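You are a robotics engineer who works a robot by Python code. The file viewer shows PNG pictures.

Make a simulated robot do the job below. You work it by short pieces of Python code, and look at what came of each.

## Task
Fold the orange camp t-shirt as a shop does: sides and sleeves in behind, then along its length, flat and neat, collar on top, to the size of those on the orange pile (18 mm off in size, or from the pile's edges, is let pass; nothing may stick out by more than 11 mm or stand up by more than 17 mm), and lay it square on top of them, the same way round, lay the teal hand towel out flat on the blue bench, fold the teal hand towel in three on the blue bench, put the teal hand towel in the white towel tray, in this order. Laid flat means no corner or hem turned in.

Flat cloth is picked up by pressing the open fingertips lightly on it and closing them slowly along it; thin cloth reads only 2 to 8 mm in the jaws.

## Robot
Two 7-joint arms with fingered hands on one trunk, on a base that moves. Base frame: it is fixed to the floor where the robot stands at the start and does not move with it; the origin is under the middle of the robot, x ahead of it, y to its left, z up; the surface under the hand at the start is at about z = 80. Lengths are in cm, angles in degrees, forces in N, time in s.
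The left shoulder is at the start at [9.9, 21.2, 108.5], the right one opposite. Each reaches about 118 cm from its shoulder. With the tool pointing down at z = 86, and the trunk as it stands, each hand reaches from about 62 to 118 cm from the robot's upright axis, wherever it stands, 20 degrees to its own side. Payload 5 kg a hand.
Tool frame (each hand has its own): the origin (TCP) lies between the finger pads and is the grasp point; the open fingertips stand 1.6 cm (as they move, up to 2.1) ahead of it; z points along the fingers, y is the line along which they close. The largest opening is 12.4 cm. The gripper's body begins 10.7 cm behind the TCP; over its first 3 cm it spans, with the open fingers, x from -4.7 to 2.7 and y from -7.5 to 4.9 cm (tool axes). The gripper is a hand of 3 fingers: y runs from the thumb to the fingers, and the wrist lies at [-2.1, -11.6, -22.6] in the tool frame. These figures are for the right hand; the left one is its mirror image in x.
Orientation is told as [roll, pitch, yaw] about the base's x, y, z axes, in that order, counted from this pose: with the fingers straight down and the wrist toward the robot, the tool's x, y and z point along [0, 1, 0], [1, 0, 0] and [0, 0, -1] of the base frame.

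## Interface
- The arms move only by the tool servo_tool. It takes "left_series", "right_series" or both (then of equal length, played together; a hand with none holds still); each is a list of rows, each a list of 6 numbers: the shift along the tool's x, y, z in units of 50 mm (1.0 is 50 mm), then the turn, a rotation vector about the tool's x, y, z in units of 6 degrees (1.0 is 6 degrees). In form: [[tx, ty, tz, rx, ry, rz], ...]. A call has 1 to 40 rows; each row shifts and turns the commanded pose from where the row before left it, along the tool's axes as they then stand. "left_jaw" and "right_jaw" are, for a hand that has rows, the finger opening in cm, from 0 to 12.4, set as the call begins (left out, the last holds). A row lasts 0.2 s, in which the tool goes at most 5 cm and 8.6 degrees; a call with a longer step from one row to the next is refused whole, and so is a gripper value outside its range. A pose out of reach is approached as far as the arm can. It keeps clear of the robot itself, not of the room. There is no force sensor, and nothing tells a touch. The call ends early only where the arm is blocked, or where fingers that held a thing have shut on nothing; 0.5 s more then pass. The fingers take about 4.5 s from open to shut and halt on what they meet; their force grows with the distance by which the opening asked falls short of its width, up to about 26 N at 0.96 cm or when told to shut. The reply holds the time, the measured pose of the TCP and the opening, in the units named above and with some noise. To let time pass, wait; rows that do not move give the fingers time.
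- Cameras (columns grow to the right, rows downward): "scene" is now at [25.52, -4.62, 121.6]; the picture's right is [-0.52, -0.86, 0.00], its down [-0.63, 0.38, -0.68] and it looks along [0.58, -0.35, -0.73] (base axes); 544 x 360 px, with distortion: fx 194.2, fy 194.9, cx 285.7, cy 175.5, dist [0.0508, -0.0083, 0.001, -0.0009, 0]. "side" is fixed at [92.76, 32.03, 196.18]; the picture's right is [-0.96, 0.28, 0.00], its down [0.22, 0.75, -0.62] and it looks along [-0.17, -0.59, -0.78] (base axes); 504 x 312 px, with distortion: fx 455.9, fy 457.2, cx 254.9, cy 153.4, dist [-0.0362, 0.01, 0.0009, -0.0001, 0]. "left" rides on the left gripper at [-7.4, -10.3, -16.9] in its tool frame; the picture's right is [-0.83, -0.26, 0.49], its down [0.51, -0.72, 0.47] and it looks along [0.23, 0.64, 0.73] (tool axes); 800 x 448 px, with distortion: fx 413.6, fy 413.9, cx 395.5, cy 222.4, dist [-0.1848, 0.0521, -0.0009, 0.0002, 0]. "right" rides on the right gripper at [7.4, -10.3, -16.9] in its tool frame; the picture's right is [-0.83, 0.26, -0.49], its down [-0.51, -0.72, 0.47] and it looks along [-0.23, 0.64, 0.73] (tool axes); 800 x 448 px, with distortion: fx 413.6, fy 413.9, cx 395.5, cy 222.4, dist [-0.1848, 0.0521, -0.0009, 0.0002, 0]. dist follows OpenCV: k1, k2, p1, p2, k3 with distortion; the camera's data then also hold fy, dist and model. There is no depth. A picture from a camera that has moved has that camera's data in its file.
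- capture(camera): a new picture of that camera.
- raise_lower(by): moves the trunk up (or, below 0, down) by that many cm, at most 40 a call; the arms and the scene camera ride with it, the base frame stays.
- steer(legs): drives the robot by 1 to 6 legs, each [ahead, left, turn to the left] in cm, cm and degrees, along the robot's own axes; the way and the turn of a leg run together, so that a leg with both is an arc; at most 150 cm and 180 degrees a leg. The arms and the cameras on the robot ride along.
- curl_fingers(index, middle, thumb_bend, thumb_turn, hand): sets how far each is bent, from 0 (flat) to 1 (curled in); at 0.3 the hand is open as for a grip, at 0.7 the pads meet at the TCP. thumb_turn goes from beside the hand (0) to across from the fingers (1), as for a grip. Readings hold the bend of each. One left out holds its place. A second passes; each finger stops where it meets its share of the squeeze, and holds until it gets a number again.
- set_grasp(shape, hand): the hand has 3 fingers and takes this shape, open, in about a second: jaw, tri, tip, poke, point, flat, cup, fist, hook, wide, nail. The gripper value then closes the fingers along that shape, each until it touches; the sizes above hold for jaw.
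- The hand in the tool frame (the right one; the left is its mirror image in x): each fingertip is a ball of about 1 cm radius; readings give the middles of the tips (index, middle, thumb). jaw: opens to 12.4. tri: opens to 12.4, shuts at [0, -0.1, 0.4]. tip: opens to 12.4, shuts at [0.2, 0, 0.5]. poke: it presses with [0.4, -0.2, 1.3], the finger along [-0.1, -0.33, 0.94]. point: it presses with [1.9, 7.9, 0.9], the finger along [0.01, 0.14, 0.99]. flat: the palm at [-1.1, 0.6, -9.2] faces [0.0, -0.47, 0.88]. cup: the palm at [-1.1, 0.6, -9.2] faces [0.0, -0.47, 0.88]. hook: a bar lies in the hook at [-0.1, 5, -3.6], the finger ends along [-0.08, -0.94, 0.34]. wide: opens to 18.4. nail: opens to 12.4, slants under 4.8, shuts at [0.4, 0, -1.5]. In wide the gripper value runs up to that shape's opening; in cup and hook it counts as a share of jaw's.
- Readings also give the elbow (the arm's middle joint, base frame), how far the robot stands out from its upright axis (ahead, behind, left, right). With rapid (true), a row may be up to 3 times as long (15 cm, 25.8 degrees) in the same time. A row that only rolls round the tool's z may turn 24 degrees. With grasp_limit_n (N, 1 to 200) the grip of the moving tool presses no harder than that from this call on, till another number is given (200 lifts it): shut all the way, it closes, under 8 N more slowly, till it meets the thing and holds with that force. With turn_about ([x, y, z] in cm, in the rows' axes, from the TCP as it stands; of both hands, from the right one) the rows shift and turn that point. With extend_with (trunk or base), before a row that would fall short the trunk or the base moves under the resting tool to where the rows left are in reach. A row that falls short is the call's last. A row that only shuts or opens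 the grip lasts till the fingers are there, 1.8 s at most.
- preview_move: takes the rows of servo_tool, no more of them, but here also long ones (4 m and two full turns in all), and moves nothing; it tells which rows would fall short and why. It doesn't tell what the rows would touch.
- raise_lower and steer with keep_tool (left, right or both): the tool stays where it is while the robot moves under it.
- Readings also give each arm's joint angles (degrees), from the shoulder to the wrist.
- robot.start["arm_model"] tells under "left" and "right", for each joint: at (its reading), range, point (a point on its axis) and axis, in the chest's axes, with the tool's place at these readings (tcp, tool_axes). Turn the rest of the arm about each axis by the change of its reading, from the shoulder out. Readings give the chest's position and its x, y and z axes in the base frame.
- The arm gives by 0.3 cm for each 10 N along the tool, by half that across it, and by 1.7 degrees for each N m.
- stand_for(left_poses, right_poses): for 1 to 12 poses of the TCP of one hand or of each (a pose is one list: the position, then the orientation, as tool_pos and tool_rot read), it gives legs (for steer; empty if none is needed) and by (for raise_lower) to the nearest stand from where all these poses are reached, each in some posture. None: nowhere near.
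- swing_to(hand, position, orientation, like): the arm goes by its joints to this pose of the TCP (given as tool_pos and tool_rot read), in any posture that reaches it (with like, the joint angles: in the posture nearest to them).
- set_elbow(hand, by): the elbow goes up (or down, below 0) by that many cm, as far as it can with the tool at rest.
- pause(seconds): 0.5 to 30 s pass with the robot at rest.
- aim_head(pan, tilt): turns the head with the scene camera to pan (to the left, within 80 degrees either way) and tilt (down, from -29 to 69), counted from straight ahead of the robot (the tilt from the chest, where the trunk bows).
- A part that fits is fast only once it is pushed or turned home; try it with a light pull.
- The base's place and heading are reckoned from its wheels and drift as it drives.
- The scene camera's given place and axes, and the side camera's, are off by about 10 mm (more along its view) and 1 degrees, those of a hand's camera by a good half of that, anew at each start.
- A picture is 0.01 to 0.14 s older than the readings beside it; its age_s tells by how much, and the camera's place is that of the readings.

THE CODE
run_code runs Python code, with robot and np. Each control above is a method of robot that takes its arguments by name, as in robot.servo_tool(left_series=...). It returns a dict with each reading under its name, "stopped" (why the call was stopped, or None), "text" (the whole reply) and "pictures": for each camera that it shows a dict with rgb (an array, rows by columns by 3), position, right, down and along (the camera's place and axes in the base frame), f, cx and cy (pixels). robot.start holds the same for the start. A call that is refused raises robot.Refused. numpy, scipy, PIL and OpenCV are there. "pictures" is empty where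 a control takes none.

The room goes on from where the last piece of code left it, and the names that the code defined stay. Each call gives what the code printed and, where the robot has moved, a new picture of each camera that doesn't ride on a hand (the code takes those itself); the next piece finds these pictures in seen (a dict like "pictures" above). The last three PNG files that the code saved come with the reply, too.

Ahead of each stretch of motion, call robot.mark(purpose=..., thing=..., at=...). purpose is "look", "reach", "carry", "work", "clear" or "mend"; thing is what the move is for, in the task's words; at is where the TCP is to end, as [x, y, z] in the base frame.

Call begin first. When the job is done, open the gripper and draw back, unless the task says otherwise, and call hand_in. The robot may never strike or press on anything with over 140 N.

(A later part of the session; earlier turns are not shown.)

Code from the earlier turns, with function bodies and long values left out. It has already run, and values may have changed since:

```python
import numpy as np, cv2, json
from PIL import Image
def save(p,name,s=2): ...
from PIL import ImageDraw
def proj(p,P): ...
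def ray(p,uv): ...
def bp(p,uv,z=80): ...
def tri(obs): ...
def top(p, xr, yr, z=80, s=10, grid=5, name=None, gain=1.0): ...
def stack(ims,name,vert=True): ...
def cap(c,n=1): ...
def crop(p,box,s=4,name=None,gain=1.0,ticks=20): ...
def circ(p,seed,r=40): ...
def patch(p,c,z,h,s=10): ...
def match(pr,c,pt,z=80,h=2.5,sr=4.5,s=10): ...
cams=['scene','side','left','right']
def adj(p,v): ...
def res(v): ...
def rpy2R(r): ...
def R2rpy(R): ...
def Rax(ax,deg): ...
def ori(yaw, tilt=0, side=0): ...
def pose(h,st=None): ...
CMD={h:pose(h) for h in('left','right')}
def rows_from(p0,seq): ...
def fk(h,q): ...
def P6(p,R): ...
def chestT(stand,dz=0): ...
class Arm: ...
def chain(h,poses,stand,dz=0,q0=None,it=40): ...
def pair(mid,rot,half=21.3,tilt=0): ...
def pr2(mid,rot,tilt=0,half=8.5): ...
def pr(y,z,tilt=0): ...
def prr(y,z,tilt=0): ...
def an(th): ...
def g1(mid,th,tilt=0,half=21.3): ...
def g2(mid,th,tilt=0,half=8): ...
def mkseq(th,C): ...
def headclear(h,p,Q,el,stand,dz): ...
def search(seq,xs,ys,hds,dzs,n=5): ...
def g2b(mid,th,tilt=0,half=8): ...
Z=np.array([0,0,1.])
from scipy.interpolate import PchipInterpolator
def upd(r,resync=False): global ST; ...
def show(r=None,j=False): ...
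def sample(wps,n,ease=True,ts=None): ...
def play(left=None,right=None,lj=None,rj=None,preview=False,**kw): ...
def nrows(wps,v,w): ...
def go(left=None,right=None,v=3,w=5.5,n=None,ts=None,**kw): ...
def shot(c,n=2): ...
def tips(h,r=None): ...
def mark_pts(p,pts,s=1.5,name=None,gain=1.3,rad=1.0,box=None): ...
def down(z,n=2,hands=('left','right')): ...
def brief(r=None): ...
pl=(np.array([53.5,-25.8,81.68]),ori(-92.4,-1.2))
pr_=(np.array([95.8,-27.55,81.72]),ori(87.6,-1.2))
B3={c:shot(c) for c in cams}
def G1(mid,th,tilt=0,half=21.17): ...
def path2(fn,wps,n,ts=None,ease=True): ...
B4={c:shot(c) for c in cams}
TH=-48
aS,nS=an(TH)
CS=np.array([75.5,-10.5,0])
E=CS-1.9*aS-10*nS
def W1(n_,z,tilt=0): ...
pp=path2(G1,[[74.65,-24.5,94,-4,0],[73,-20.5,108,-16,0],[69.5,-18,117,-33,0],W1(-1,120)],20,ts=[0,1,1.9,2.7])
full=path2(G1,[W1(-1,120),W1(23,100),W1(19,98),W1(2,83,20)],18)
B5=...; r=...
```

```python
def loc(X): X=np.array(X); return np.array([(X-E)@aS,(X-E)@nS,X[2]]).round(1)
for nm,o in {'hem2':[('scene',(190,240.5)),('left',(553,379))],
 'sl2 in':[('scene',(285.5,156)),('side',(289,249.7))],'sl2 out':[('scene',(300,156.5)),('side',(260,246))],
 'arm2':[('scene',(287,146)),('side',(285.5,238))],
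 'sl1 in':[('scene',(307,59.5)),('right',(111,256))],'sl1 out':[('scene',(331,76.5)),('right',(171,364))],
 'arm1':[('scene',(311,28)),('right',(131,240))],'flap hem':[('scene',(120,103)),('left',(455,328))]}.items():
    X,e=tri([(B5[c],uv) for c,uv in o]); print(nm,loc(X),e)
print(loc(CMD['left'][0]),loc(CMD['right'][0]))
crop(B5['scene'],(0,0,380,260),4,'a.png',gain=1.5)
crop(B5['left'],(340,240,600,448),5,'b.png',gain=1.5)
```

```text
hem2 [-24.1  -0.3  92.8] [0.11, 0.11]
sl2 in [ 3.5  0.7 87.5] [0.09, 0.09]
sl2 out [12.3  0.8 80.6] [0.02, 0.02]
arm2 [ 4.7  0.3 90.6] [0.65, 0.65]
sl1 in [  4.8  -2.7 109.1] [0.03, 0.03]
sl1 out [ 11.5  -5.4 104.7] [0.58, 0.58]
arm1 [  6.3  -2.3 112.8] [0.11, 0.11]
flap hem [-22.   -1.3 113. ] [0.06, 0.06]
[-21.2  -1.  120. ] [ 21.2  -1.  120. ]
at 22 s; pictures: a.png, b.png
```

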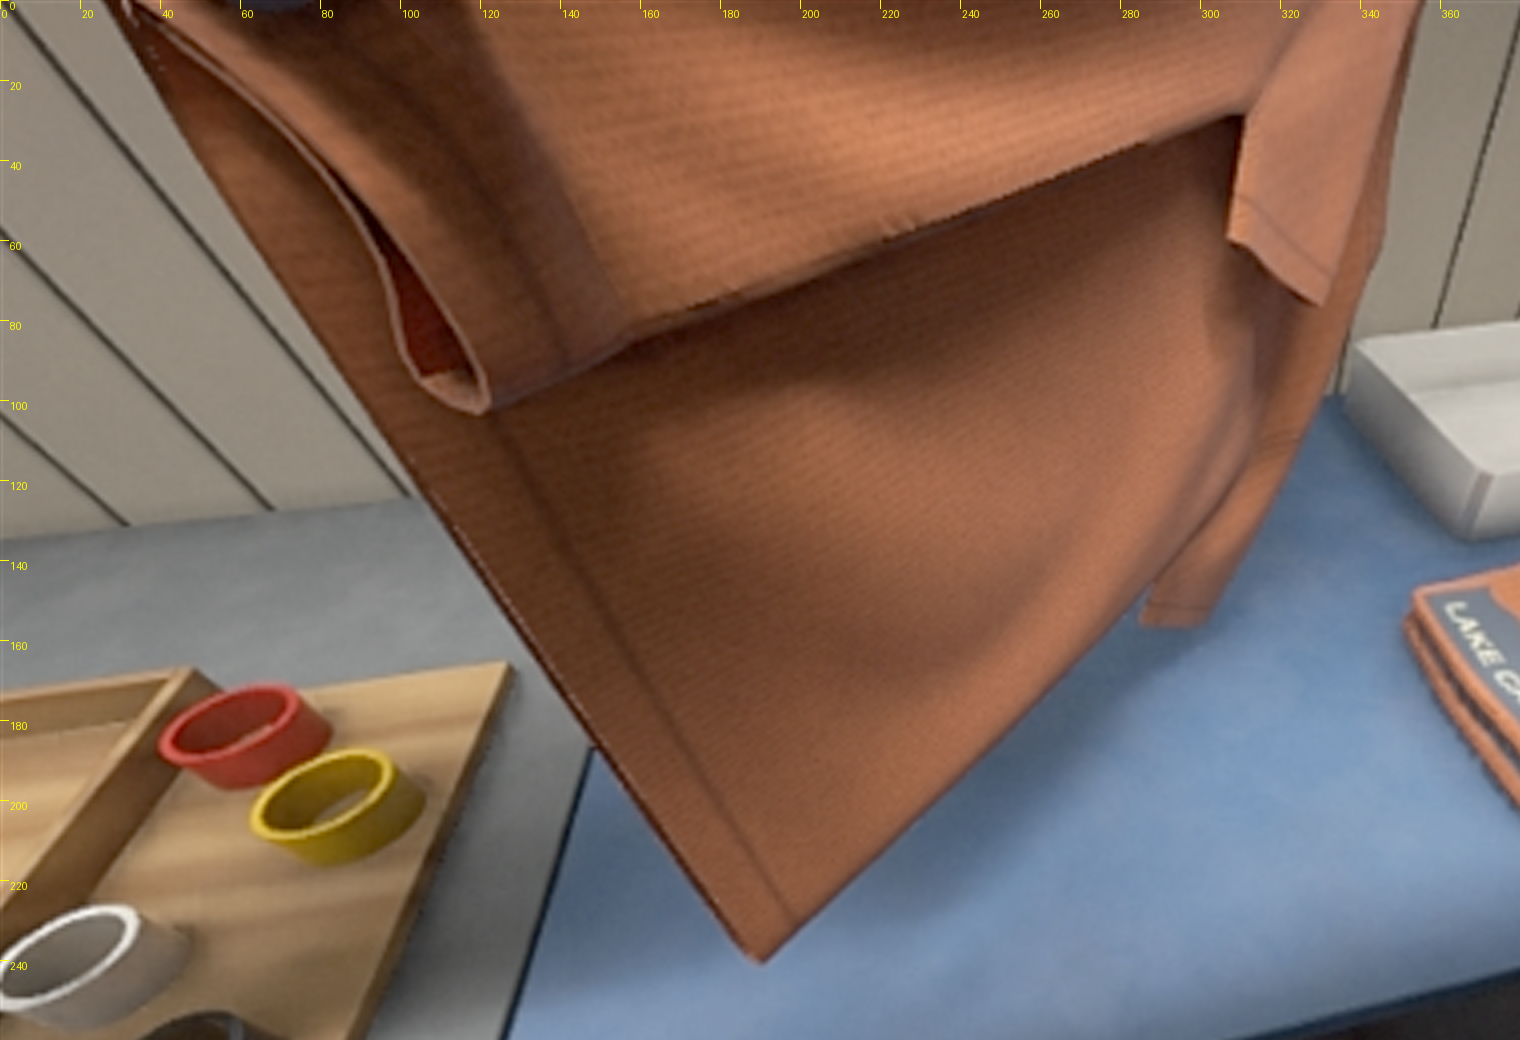

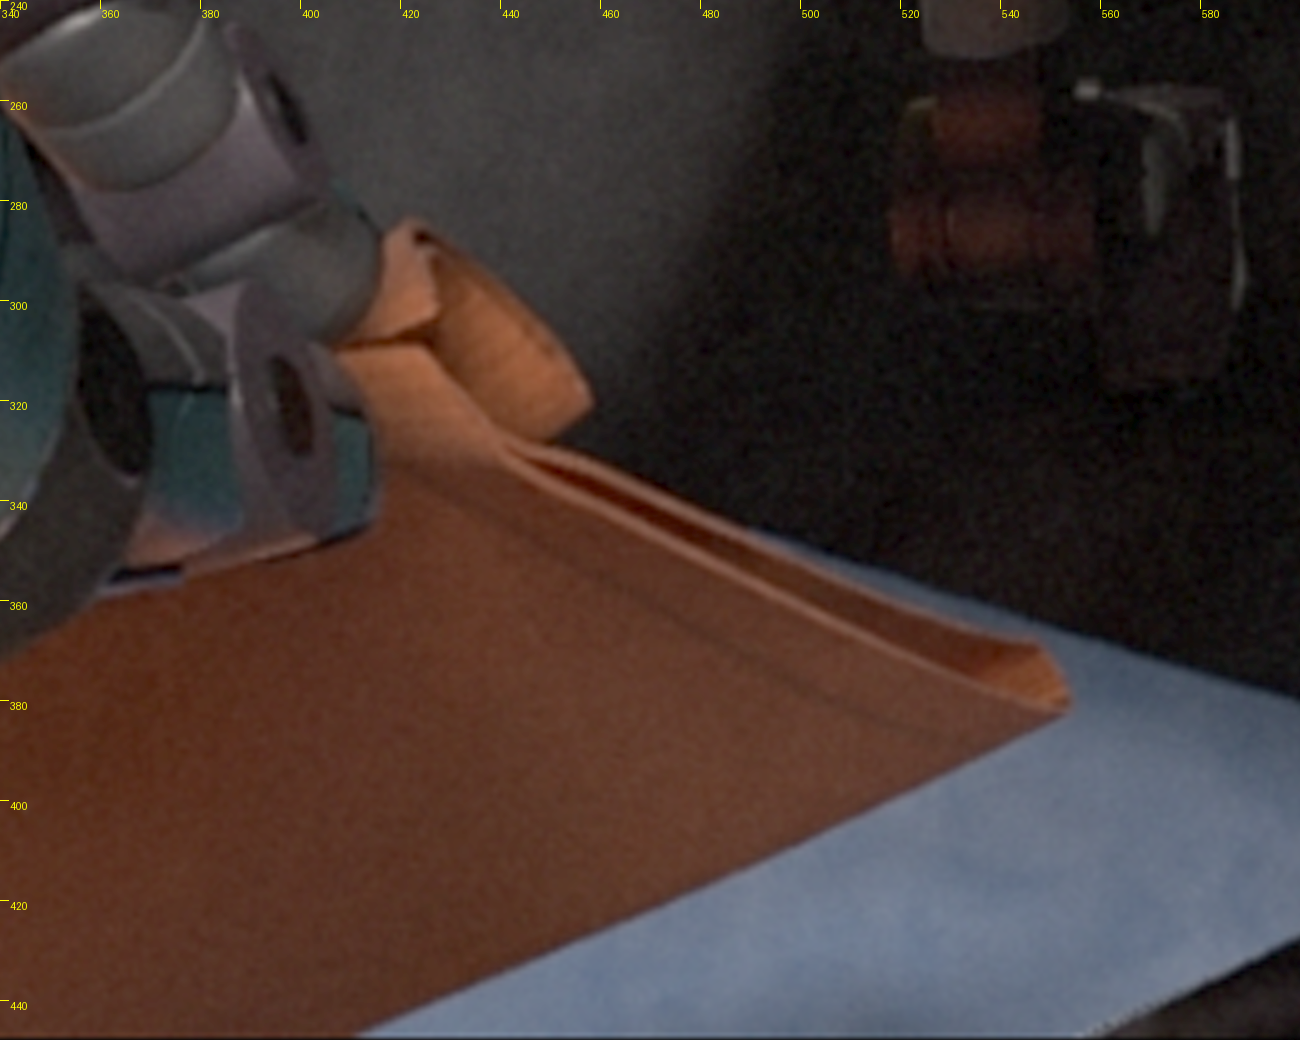

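```python
robot.mark(purpose='work',thing='orange camp t-shirt',at=list(G1(E+23*nS+101*Z,TH)[1][0]))
r=play(**path2(G1,[W1(-1,120),W1(6,117,2),W1(15.5,109.5,5),W1(23,101,8)],16,ts=[0,0.8,2,3.2])); show(j=True)
B6={c:shot(c) for c in cams}
def views(B,gain=1.4,sb=(80,40,440,300),db=(110,130,470,312)):
    stack([crop(B['left'],(0,0,800,448),1.3,gain=gain,ticks=50),crop(B['right'],(0,0,800,448),1.3,gain=gain,ticks=50)],'a.png')
    stack([crop(B['scene'],sb,3.3,gain=1.3),crop(B['side'],db,3.3,gain=1.2)],'b.png')
def topl(p,ar=(-30,32),nr=(-10,32),z=80.4,s=14,grid=5,gain=1.0,O=None,th=None):
    # picture right = +a, up = +n
    O=E if O is None else np.array(O); a,n=an(TH if th is None else th)
    A,N=np.meshgrid(np.arange(ar[0],ar[1],1/s),np.arange(nr[1],nr[0],-1/s)); P=O*[1,1,0]+A[...,None]*a+N[...,None]*n+z*Z
    uv=proj(p,P).astype(np.float32); im=cv2.remap(p['rgb'],uv[...,0],uv[...,1],cv2.INTER_CUBIC)
    I=Image.fromarray(np.clip(255*(im/255.)**(1/gain),0,255).astype(np.uint8));D=ImageDraw.Draw(I,'RGBA')
    for x in range(int(np.ceil(ar[0]/grid)*grid),int(ar[1])+1,grid): c=(x-ar[0])*s;D.line([(c,0),(c,I.height)],fill=(255,255,255,60));D.text((c+1,2),str(x),fill='yellow')
    for y in range(int(np.ceil(nr[0]/grid)*grid),int(nr[1])+1,grid): c=(nr[1]-y)*s;D.line([(0,c),(I.width,c)],fill=(255,255,255,60));D.text((2,c),str(y),fill='yellow')
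    return I
views(B6); stack([topl(B6[c],gain=1.4) for c in('scene','right')],'c.png')
```

```text
t 25.8 stopped None
left [69.79, 15.33, 100.98] [-0.1, 7.9, -138.0] w 0.0 err [ 0.07 -0.01 -0.02] 0.1 [0.69, 0.72, 0.7, 1.0] ([128.6, 34.1, -73.6, 94.4, 123.9, -106.2, -82.6], [45.91, 47.22, 111.42])
right [98.09, -16.16, 100.91] [0.0, -8.1, 42.2] w 0.0 err [ 0.03 -0.04 -0.09] 0.2 [0.7, 0.71, 0.69, 1.0] ([-23.8, 122.0, 64.4, 95.7, 98.6, -44.3, 9.6], [57.1, -58.6, 121.4])
at 27 s; pictures: scene, side, a.png, b.png, c.png
```

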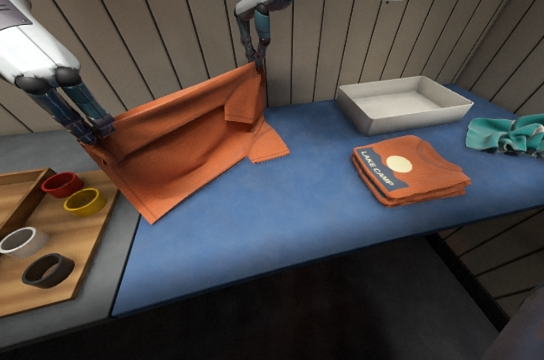

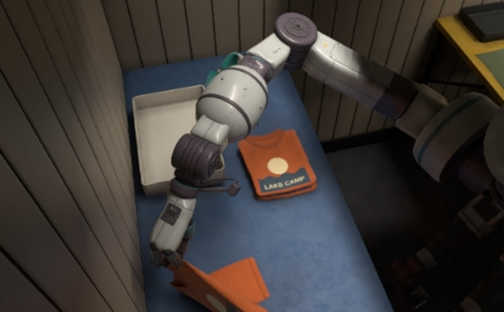

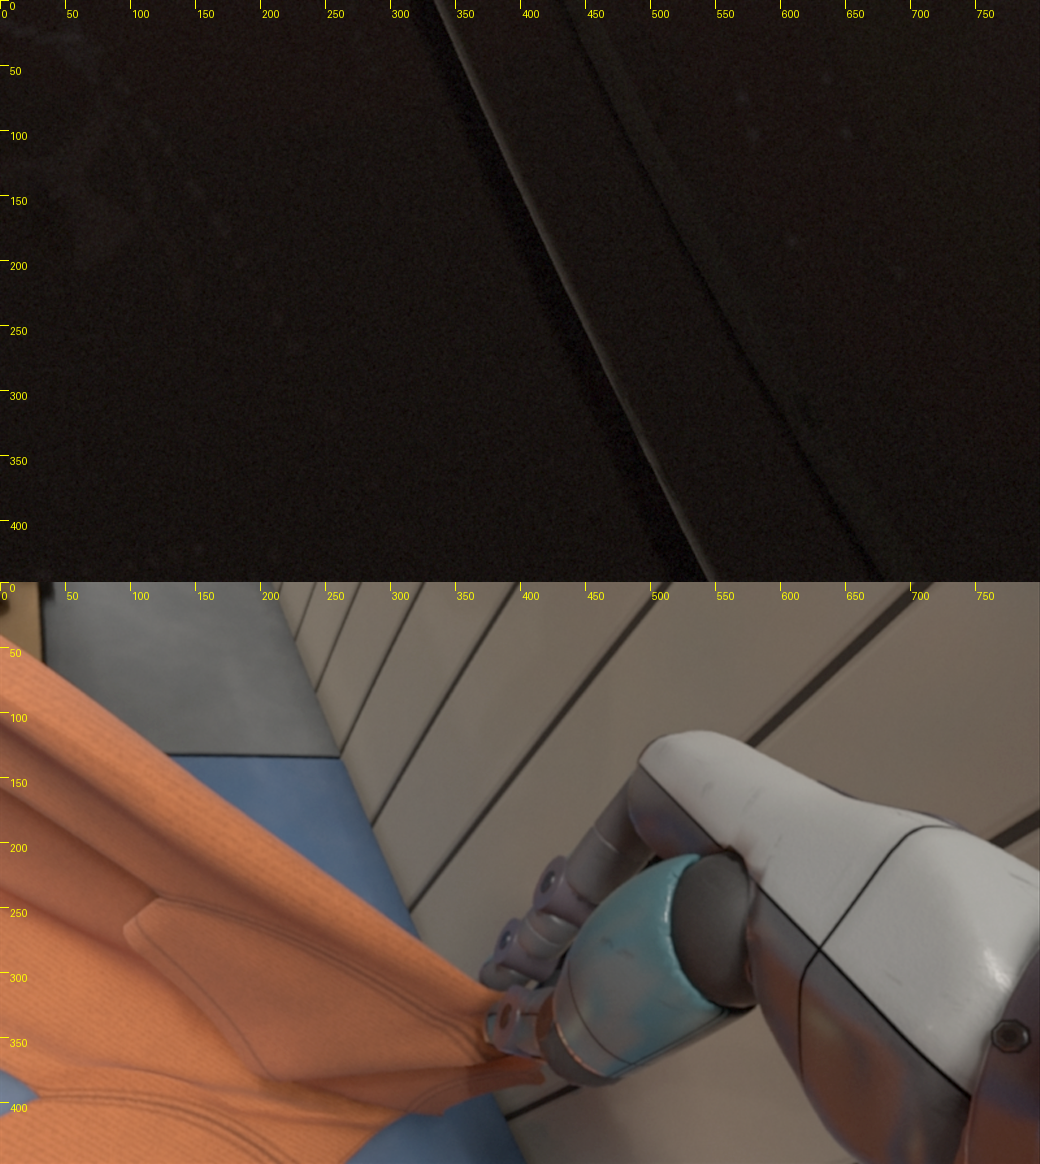

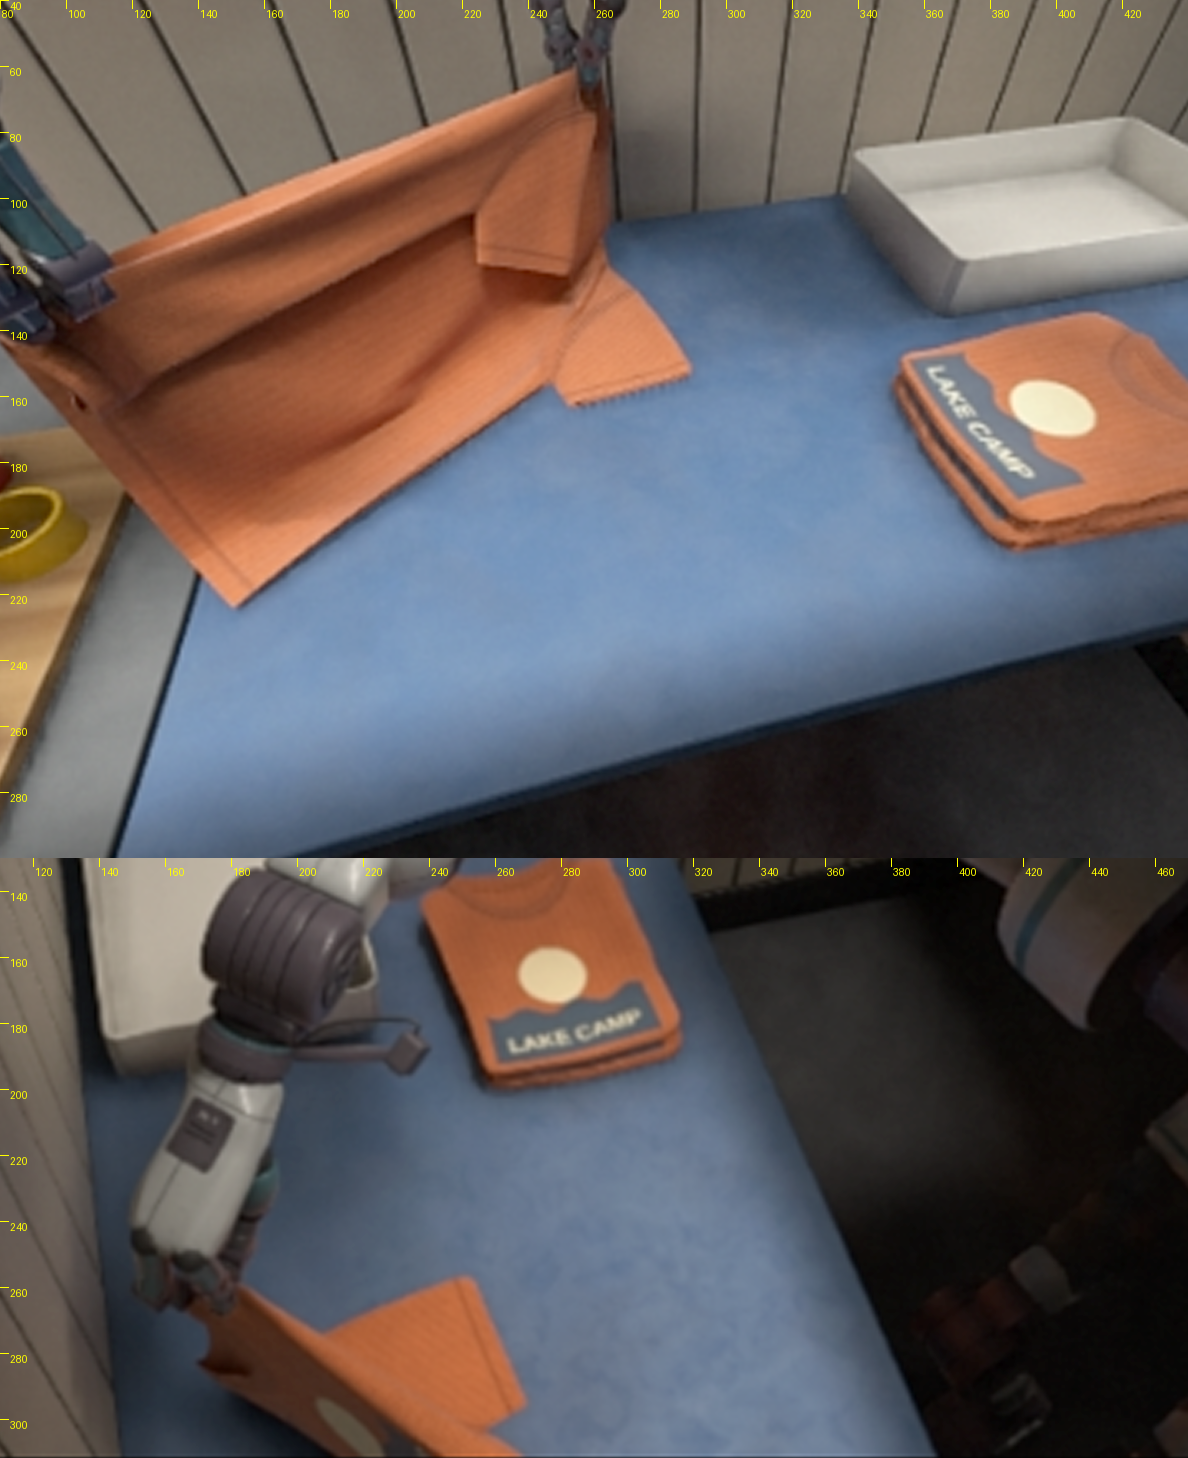

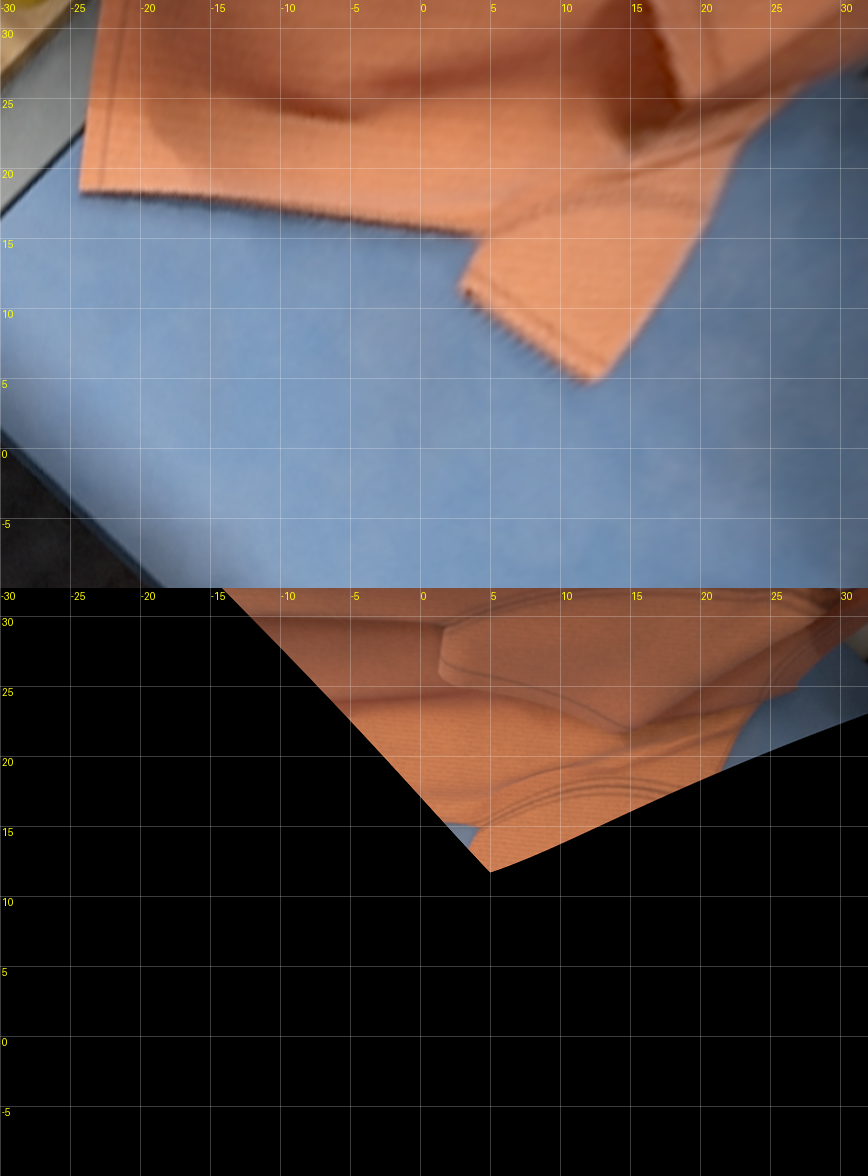

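```python
def W1(n_,z,tilt=0,rot=0,a_=0): return list(E+n_*nS+a_*aS+z*Z)+[TH+rot,tilt]
robot.mark(purpose='work',thing='orange camp t-shirt',at=list(G1(E+5*nS+83*Z,TH-6)[1][0]))
pp=path2(G1,[W1(23,101,8),W1(23,96.5,12,-3.5),W1(15,89.5,20,-5,-0.7),W1(7.5,84.5,27,-6,-1.3)],20,ts=[0,0.8,2,3.2])
r=play(**pp,preview=True)
if 'every row' in r['text']:
    r=play(**pp); show(j=True)
    B7={c:shot(c) for c in cams}
    views(B7); stack([topl(B7[c],gain=1.4,z=81,nr=(-5,32)) for c in('scene','right','side')],'c.png')
```

```text
every row is in reach
left fingertips at the last pose, as now bent (base frame): [[58.6, 7.8, 83.8], [60.0, 6.1, 84.1], [60.2, 8.1, 84.7]]
right fingertips at the last pose, as now bent (base frame): [[83.8, -26.0, 84.1], [85.2, -28.0, 84.2], [83.2, -27.7, 83.4]]
t 31.7 stopped None
left [59.21, 7.28, 84.46] [-0.3, 27.1, -144.0] w 0.0 err [ 0.15 -0.05 -0.04] 0.3 [0.69, 0.72, 0.7, 1.0] ([122.0, 34.1, -83.6, 124.6, 98.7, -91.9, -67.9], [45.99, 47.1, 105.7])
right [83.96, -27.04, 84.33] [0.1, -26.9, 36.1] w 0.0 err [ 0.02 -0.12 -0.17] 0.2 [0.7, 0.71, 0.69, 1.0] ([-31.7, 90.7, 55.1, 125.5, 41.4, -21.3, 46.3], [38.97, -72.7, 107.79])
at 32 s; pictures: scene, side, a.png, b.png, c.png
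```

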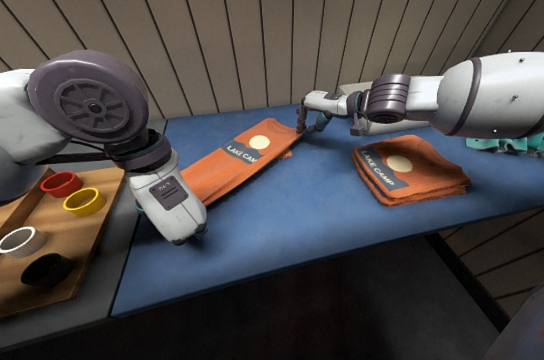

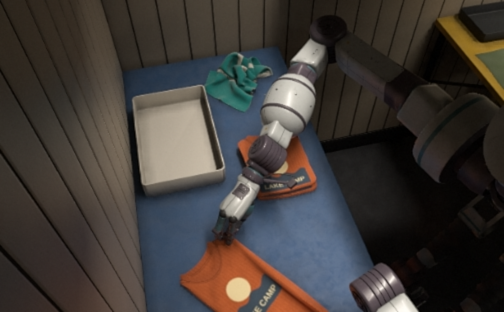

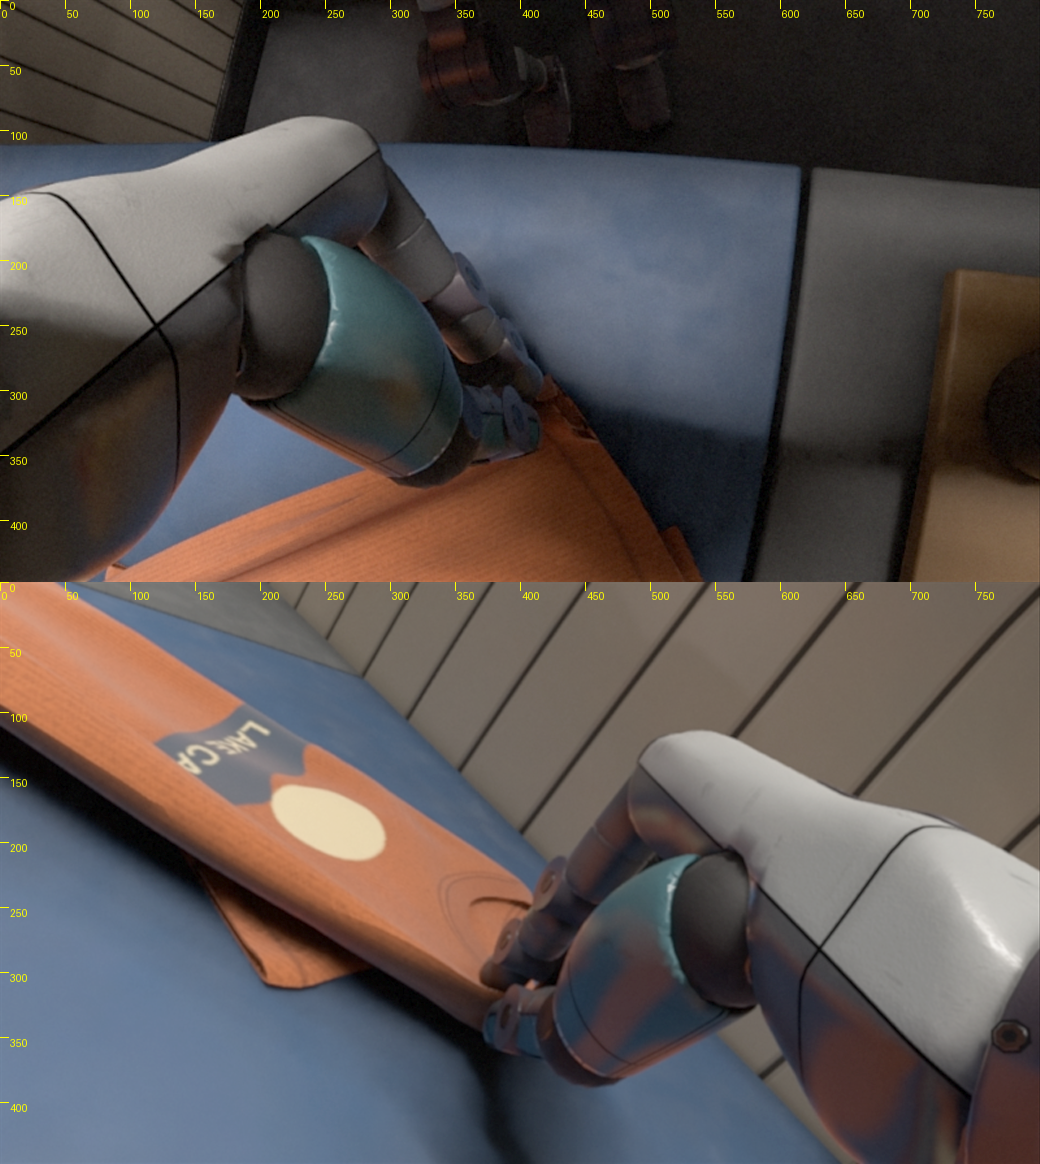

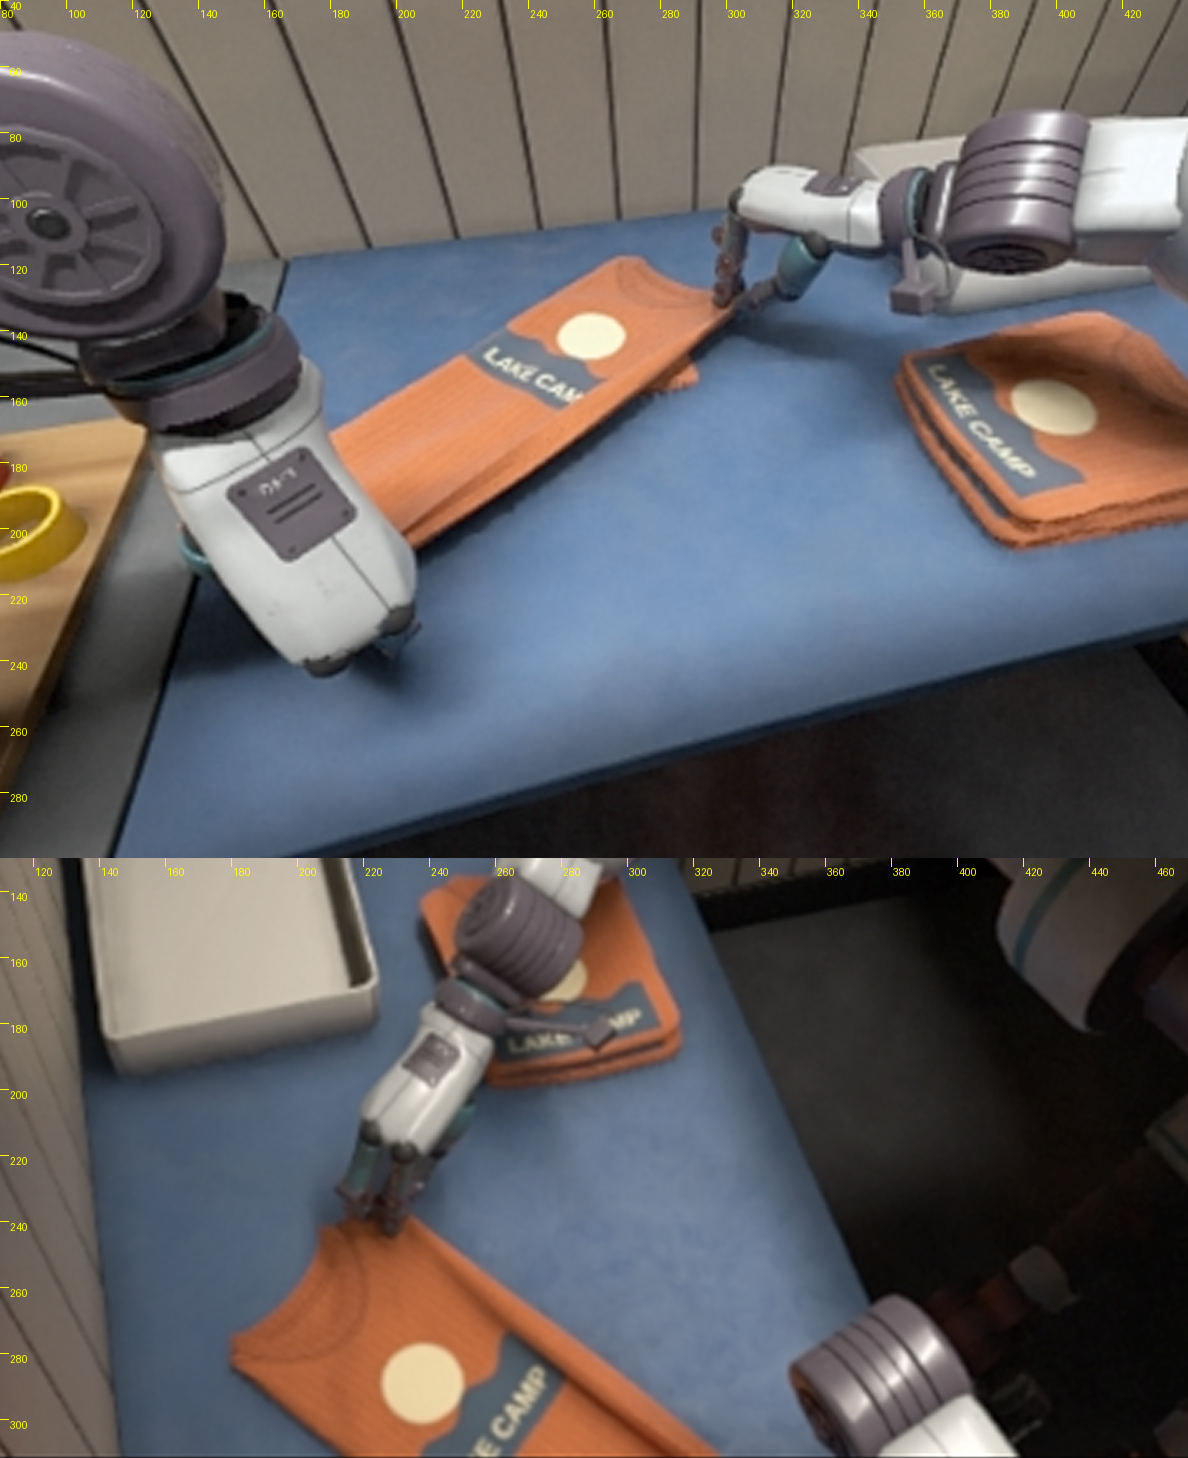

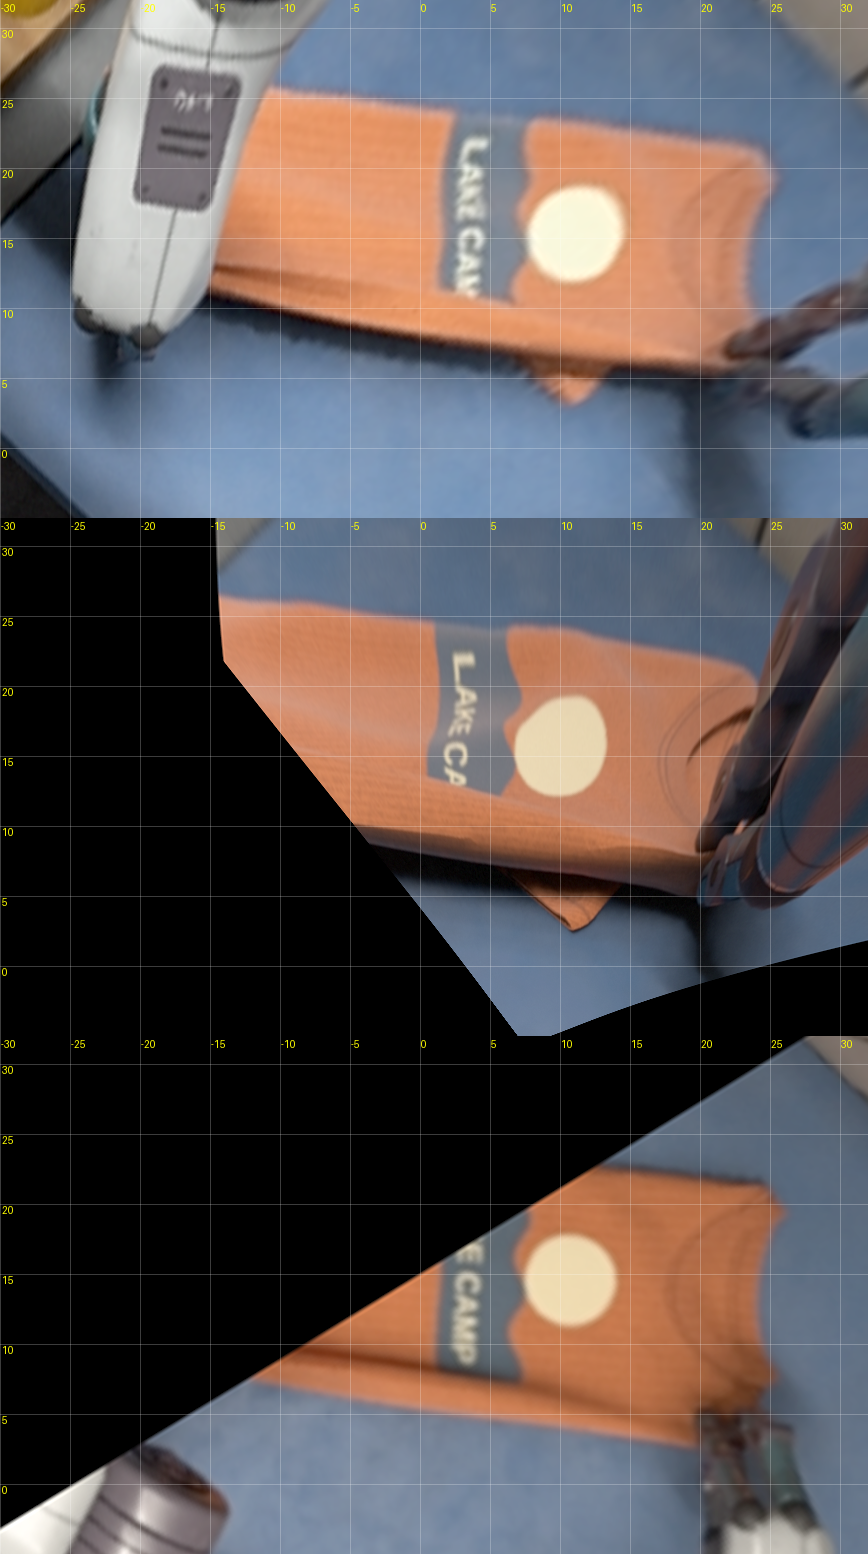

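```python
X,e=tri([(B6['scene'],(252,123)),(B6['right'],(208,383))]); print('sl1 tip before',loc(X),e)
X,e=tri([(B6['scene'],(224.5,119.5)),(B6['right'],(96,267))]); print('sl1 in before',loc(X),e)
r=play(**path2(G1,[W1(7.5,84.5,27,-6,-1.3),W1(4.5,87,27,-6,-1.6)],6)); show()
B8={c:shot(c) for c in cams}
views(B8); stack([topl(B8[c],gain=1.4,z=81,nr=(-5,32)) for c in('scene','right','side')],'c.png')
```

```text
sl1 tip before [14.8 20.5 84.2] [0.04, 0.04]
sl1 in before [ 4.9 21.4 90.4] [0.01, 0.01]
t 33.7 stopped None
left [56.68, 5.54, 87.01] [-0.3, 27.1, -144.1] w 0.0 err [ 0.05 -0.01  0.01] 0.3 [0.69, 0.72, 0.7, 1.0] 
right [81.56, -28.73, 86.92] [0.1, -26.8, 36.1] w 0.0 err [ 0.05 -0.02 -0.08] 0.3 [0.7, 0.71, 0.69, 1.0]
at 34 s; pictures: scene, side, a.png, b.png, c.png
```

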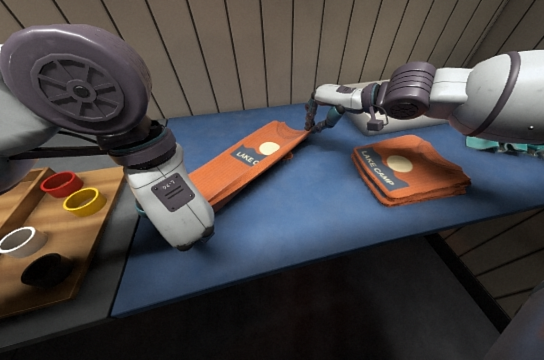

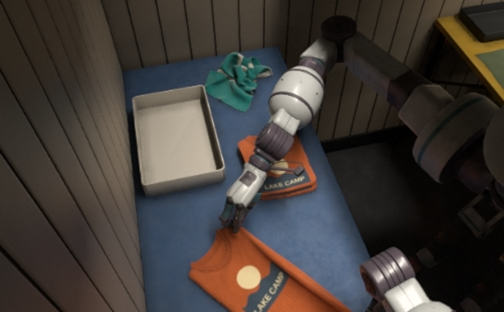

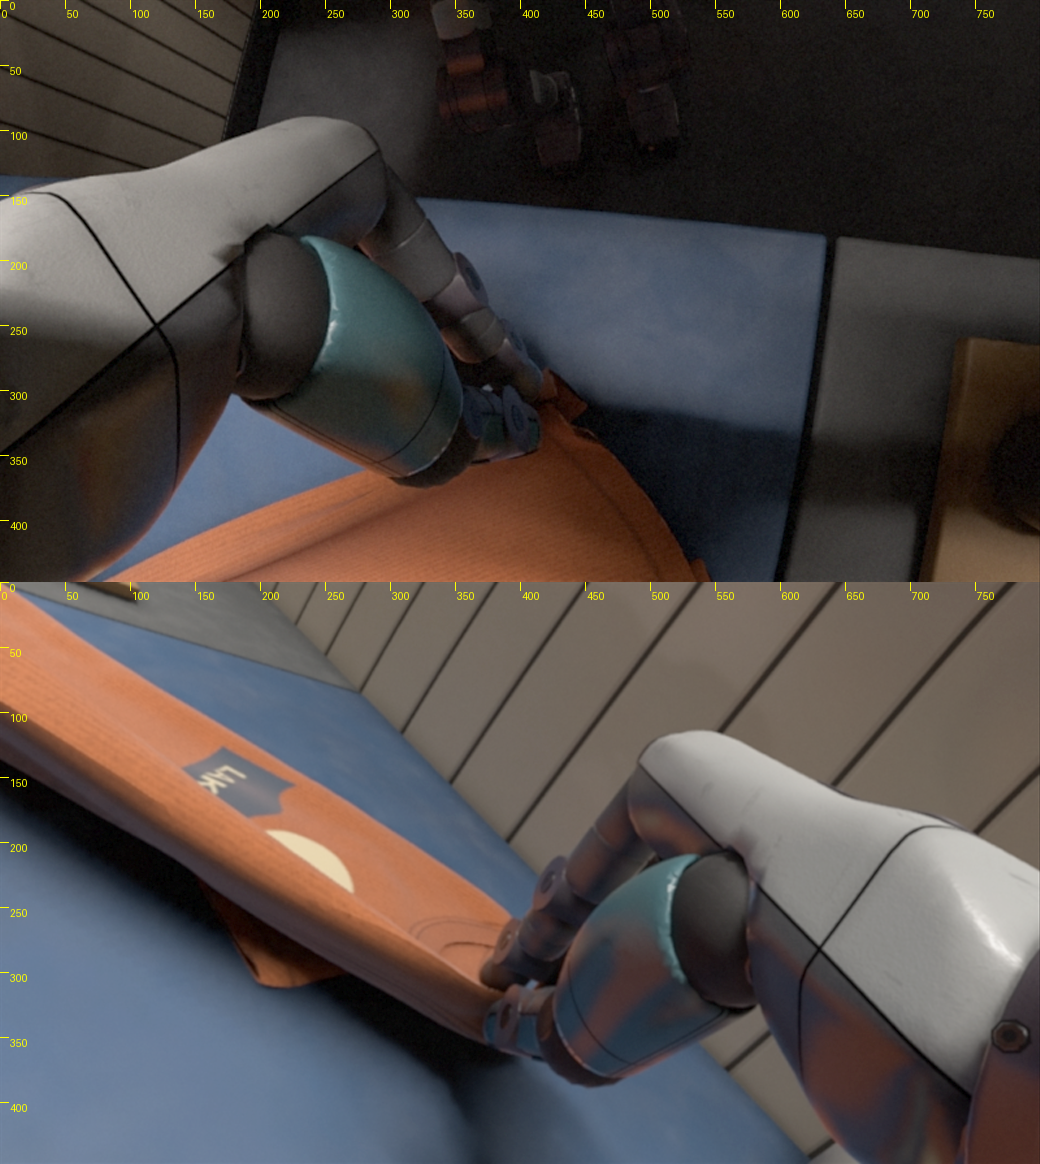

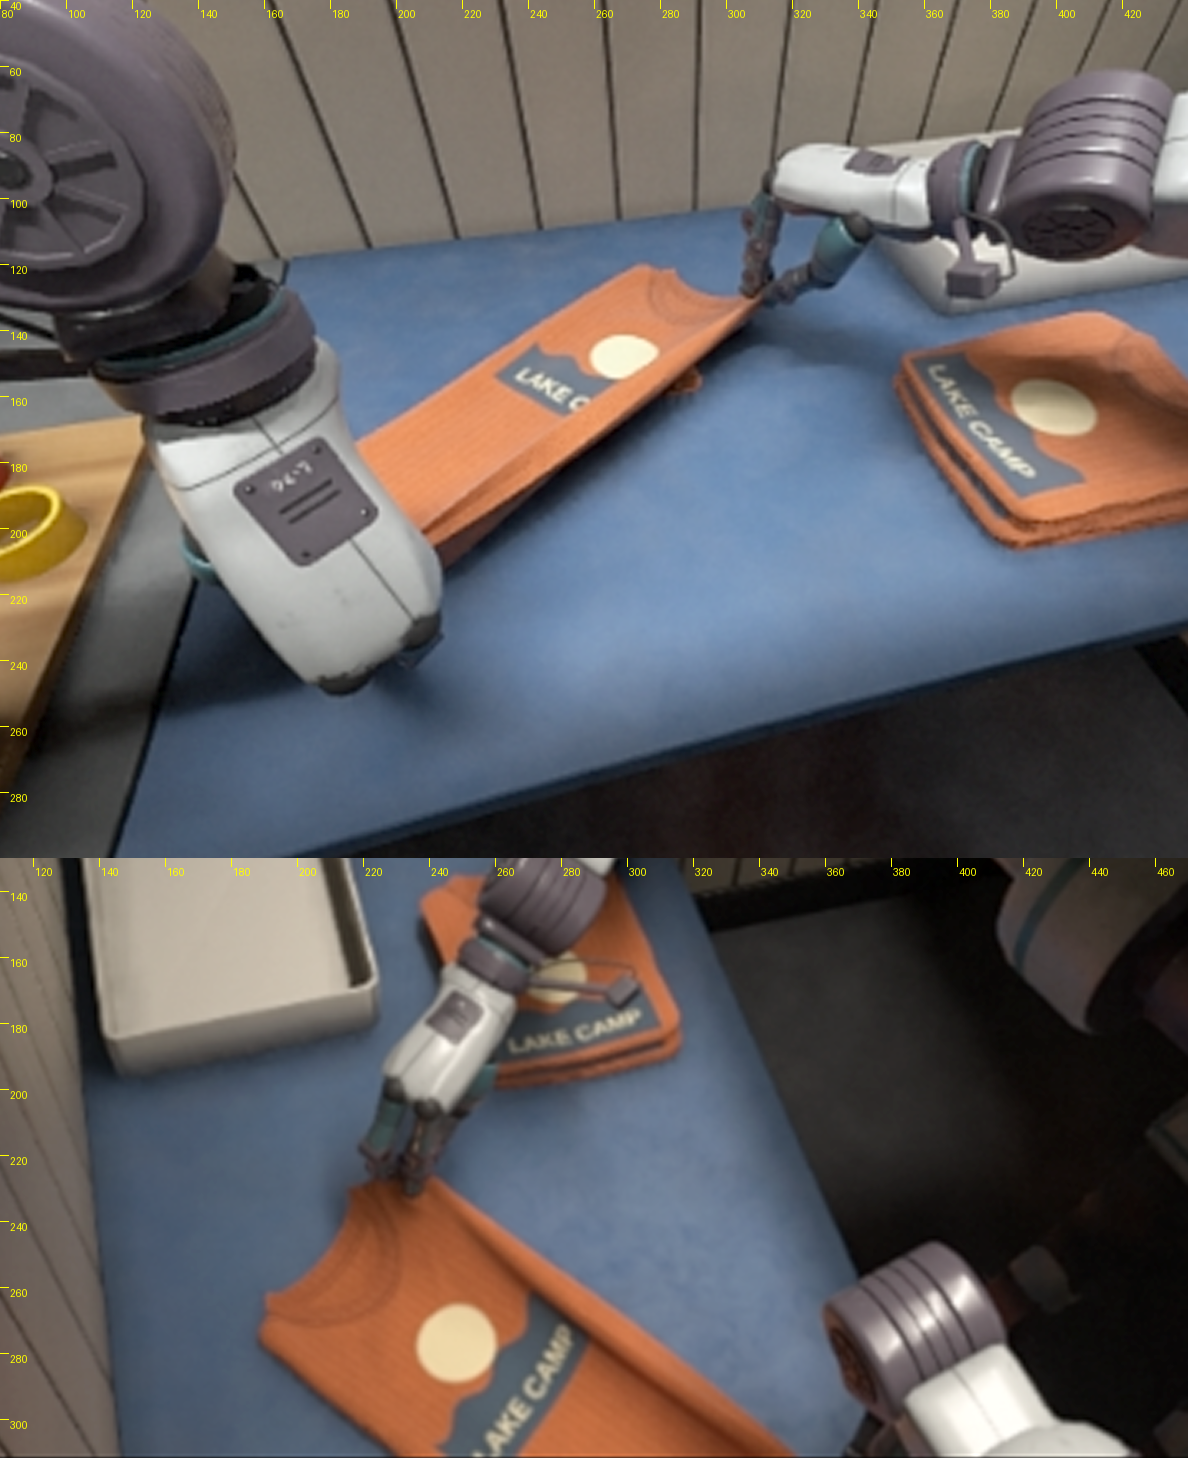

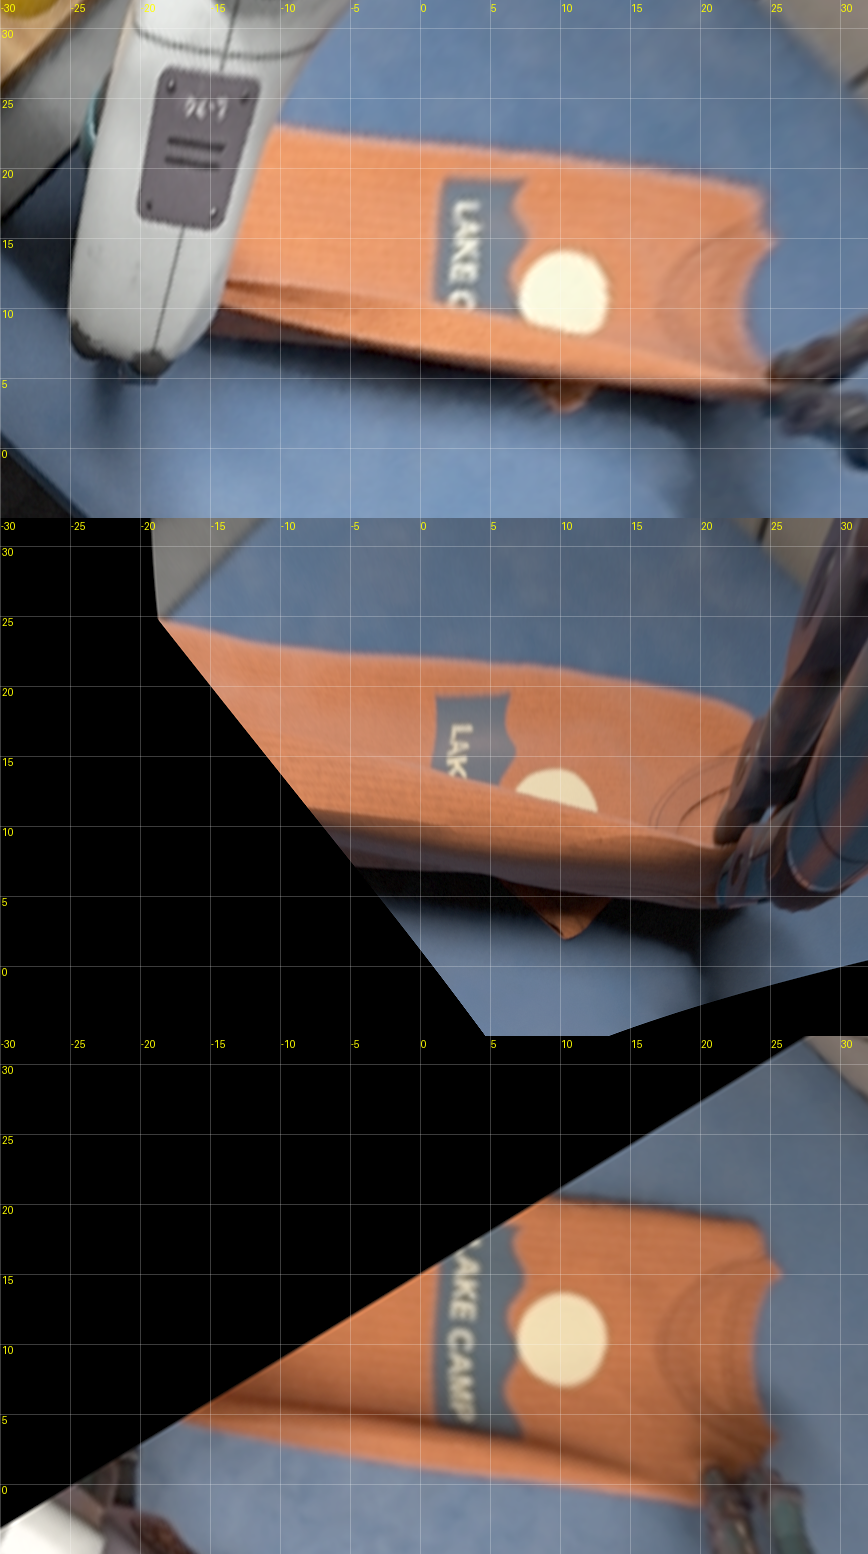

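```python
r=play(**path2(G1,[W1(4.5,87,27,-6,-1.6),W1(7.5,89.7,28,-6.2,-1.3),W1(9.6,89.3,28,-6.4,-1.1),W1(6.6,85.6,28,-6.6,-1.4),W1(3.3,82.9,28,-6.6,-1.7)],15,ts=[0,1,1.8,3,4.2])); show()
B9={c:shot(c) for c in cams}
views(B9); stack([topl(B9[c],gain=1.4,z=81.2,nr=(-5,30)) for c in('scene','right','side')],'c.png')
```

```text
t 37.5 stopped None
left [55.96, 4.92, 82.91] [-0.4, 28.0, -144.6] w 0.0 err [ 0.11 -0.03  0.01] 0.4 [0.69, 0.72, 0.7, 1.0] 
right [80.48, -29.62, 82.88] [0.0, -28.2, 35.7] w 0.0 err [ 0.1  -0.06 -0.02] 0.4 [0.7, 0.71, 0.69, 1.0]
at 38 s; pictures: scene, side, a.png, b.png, c.png
```

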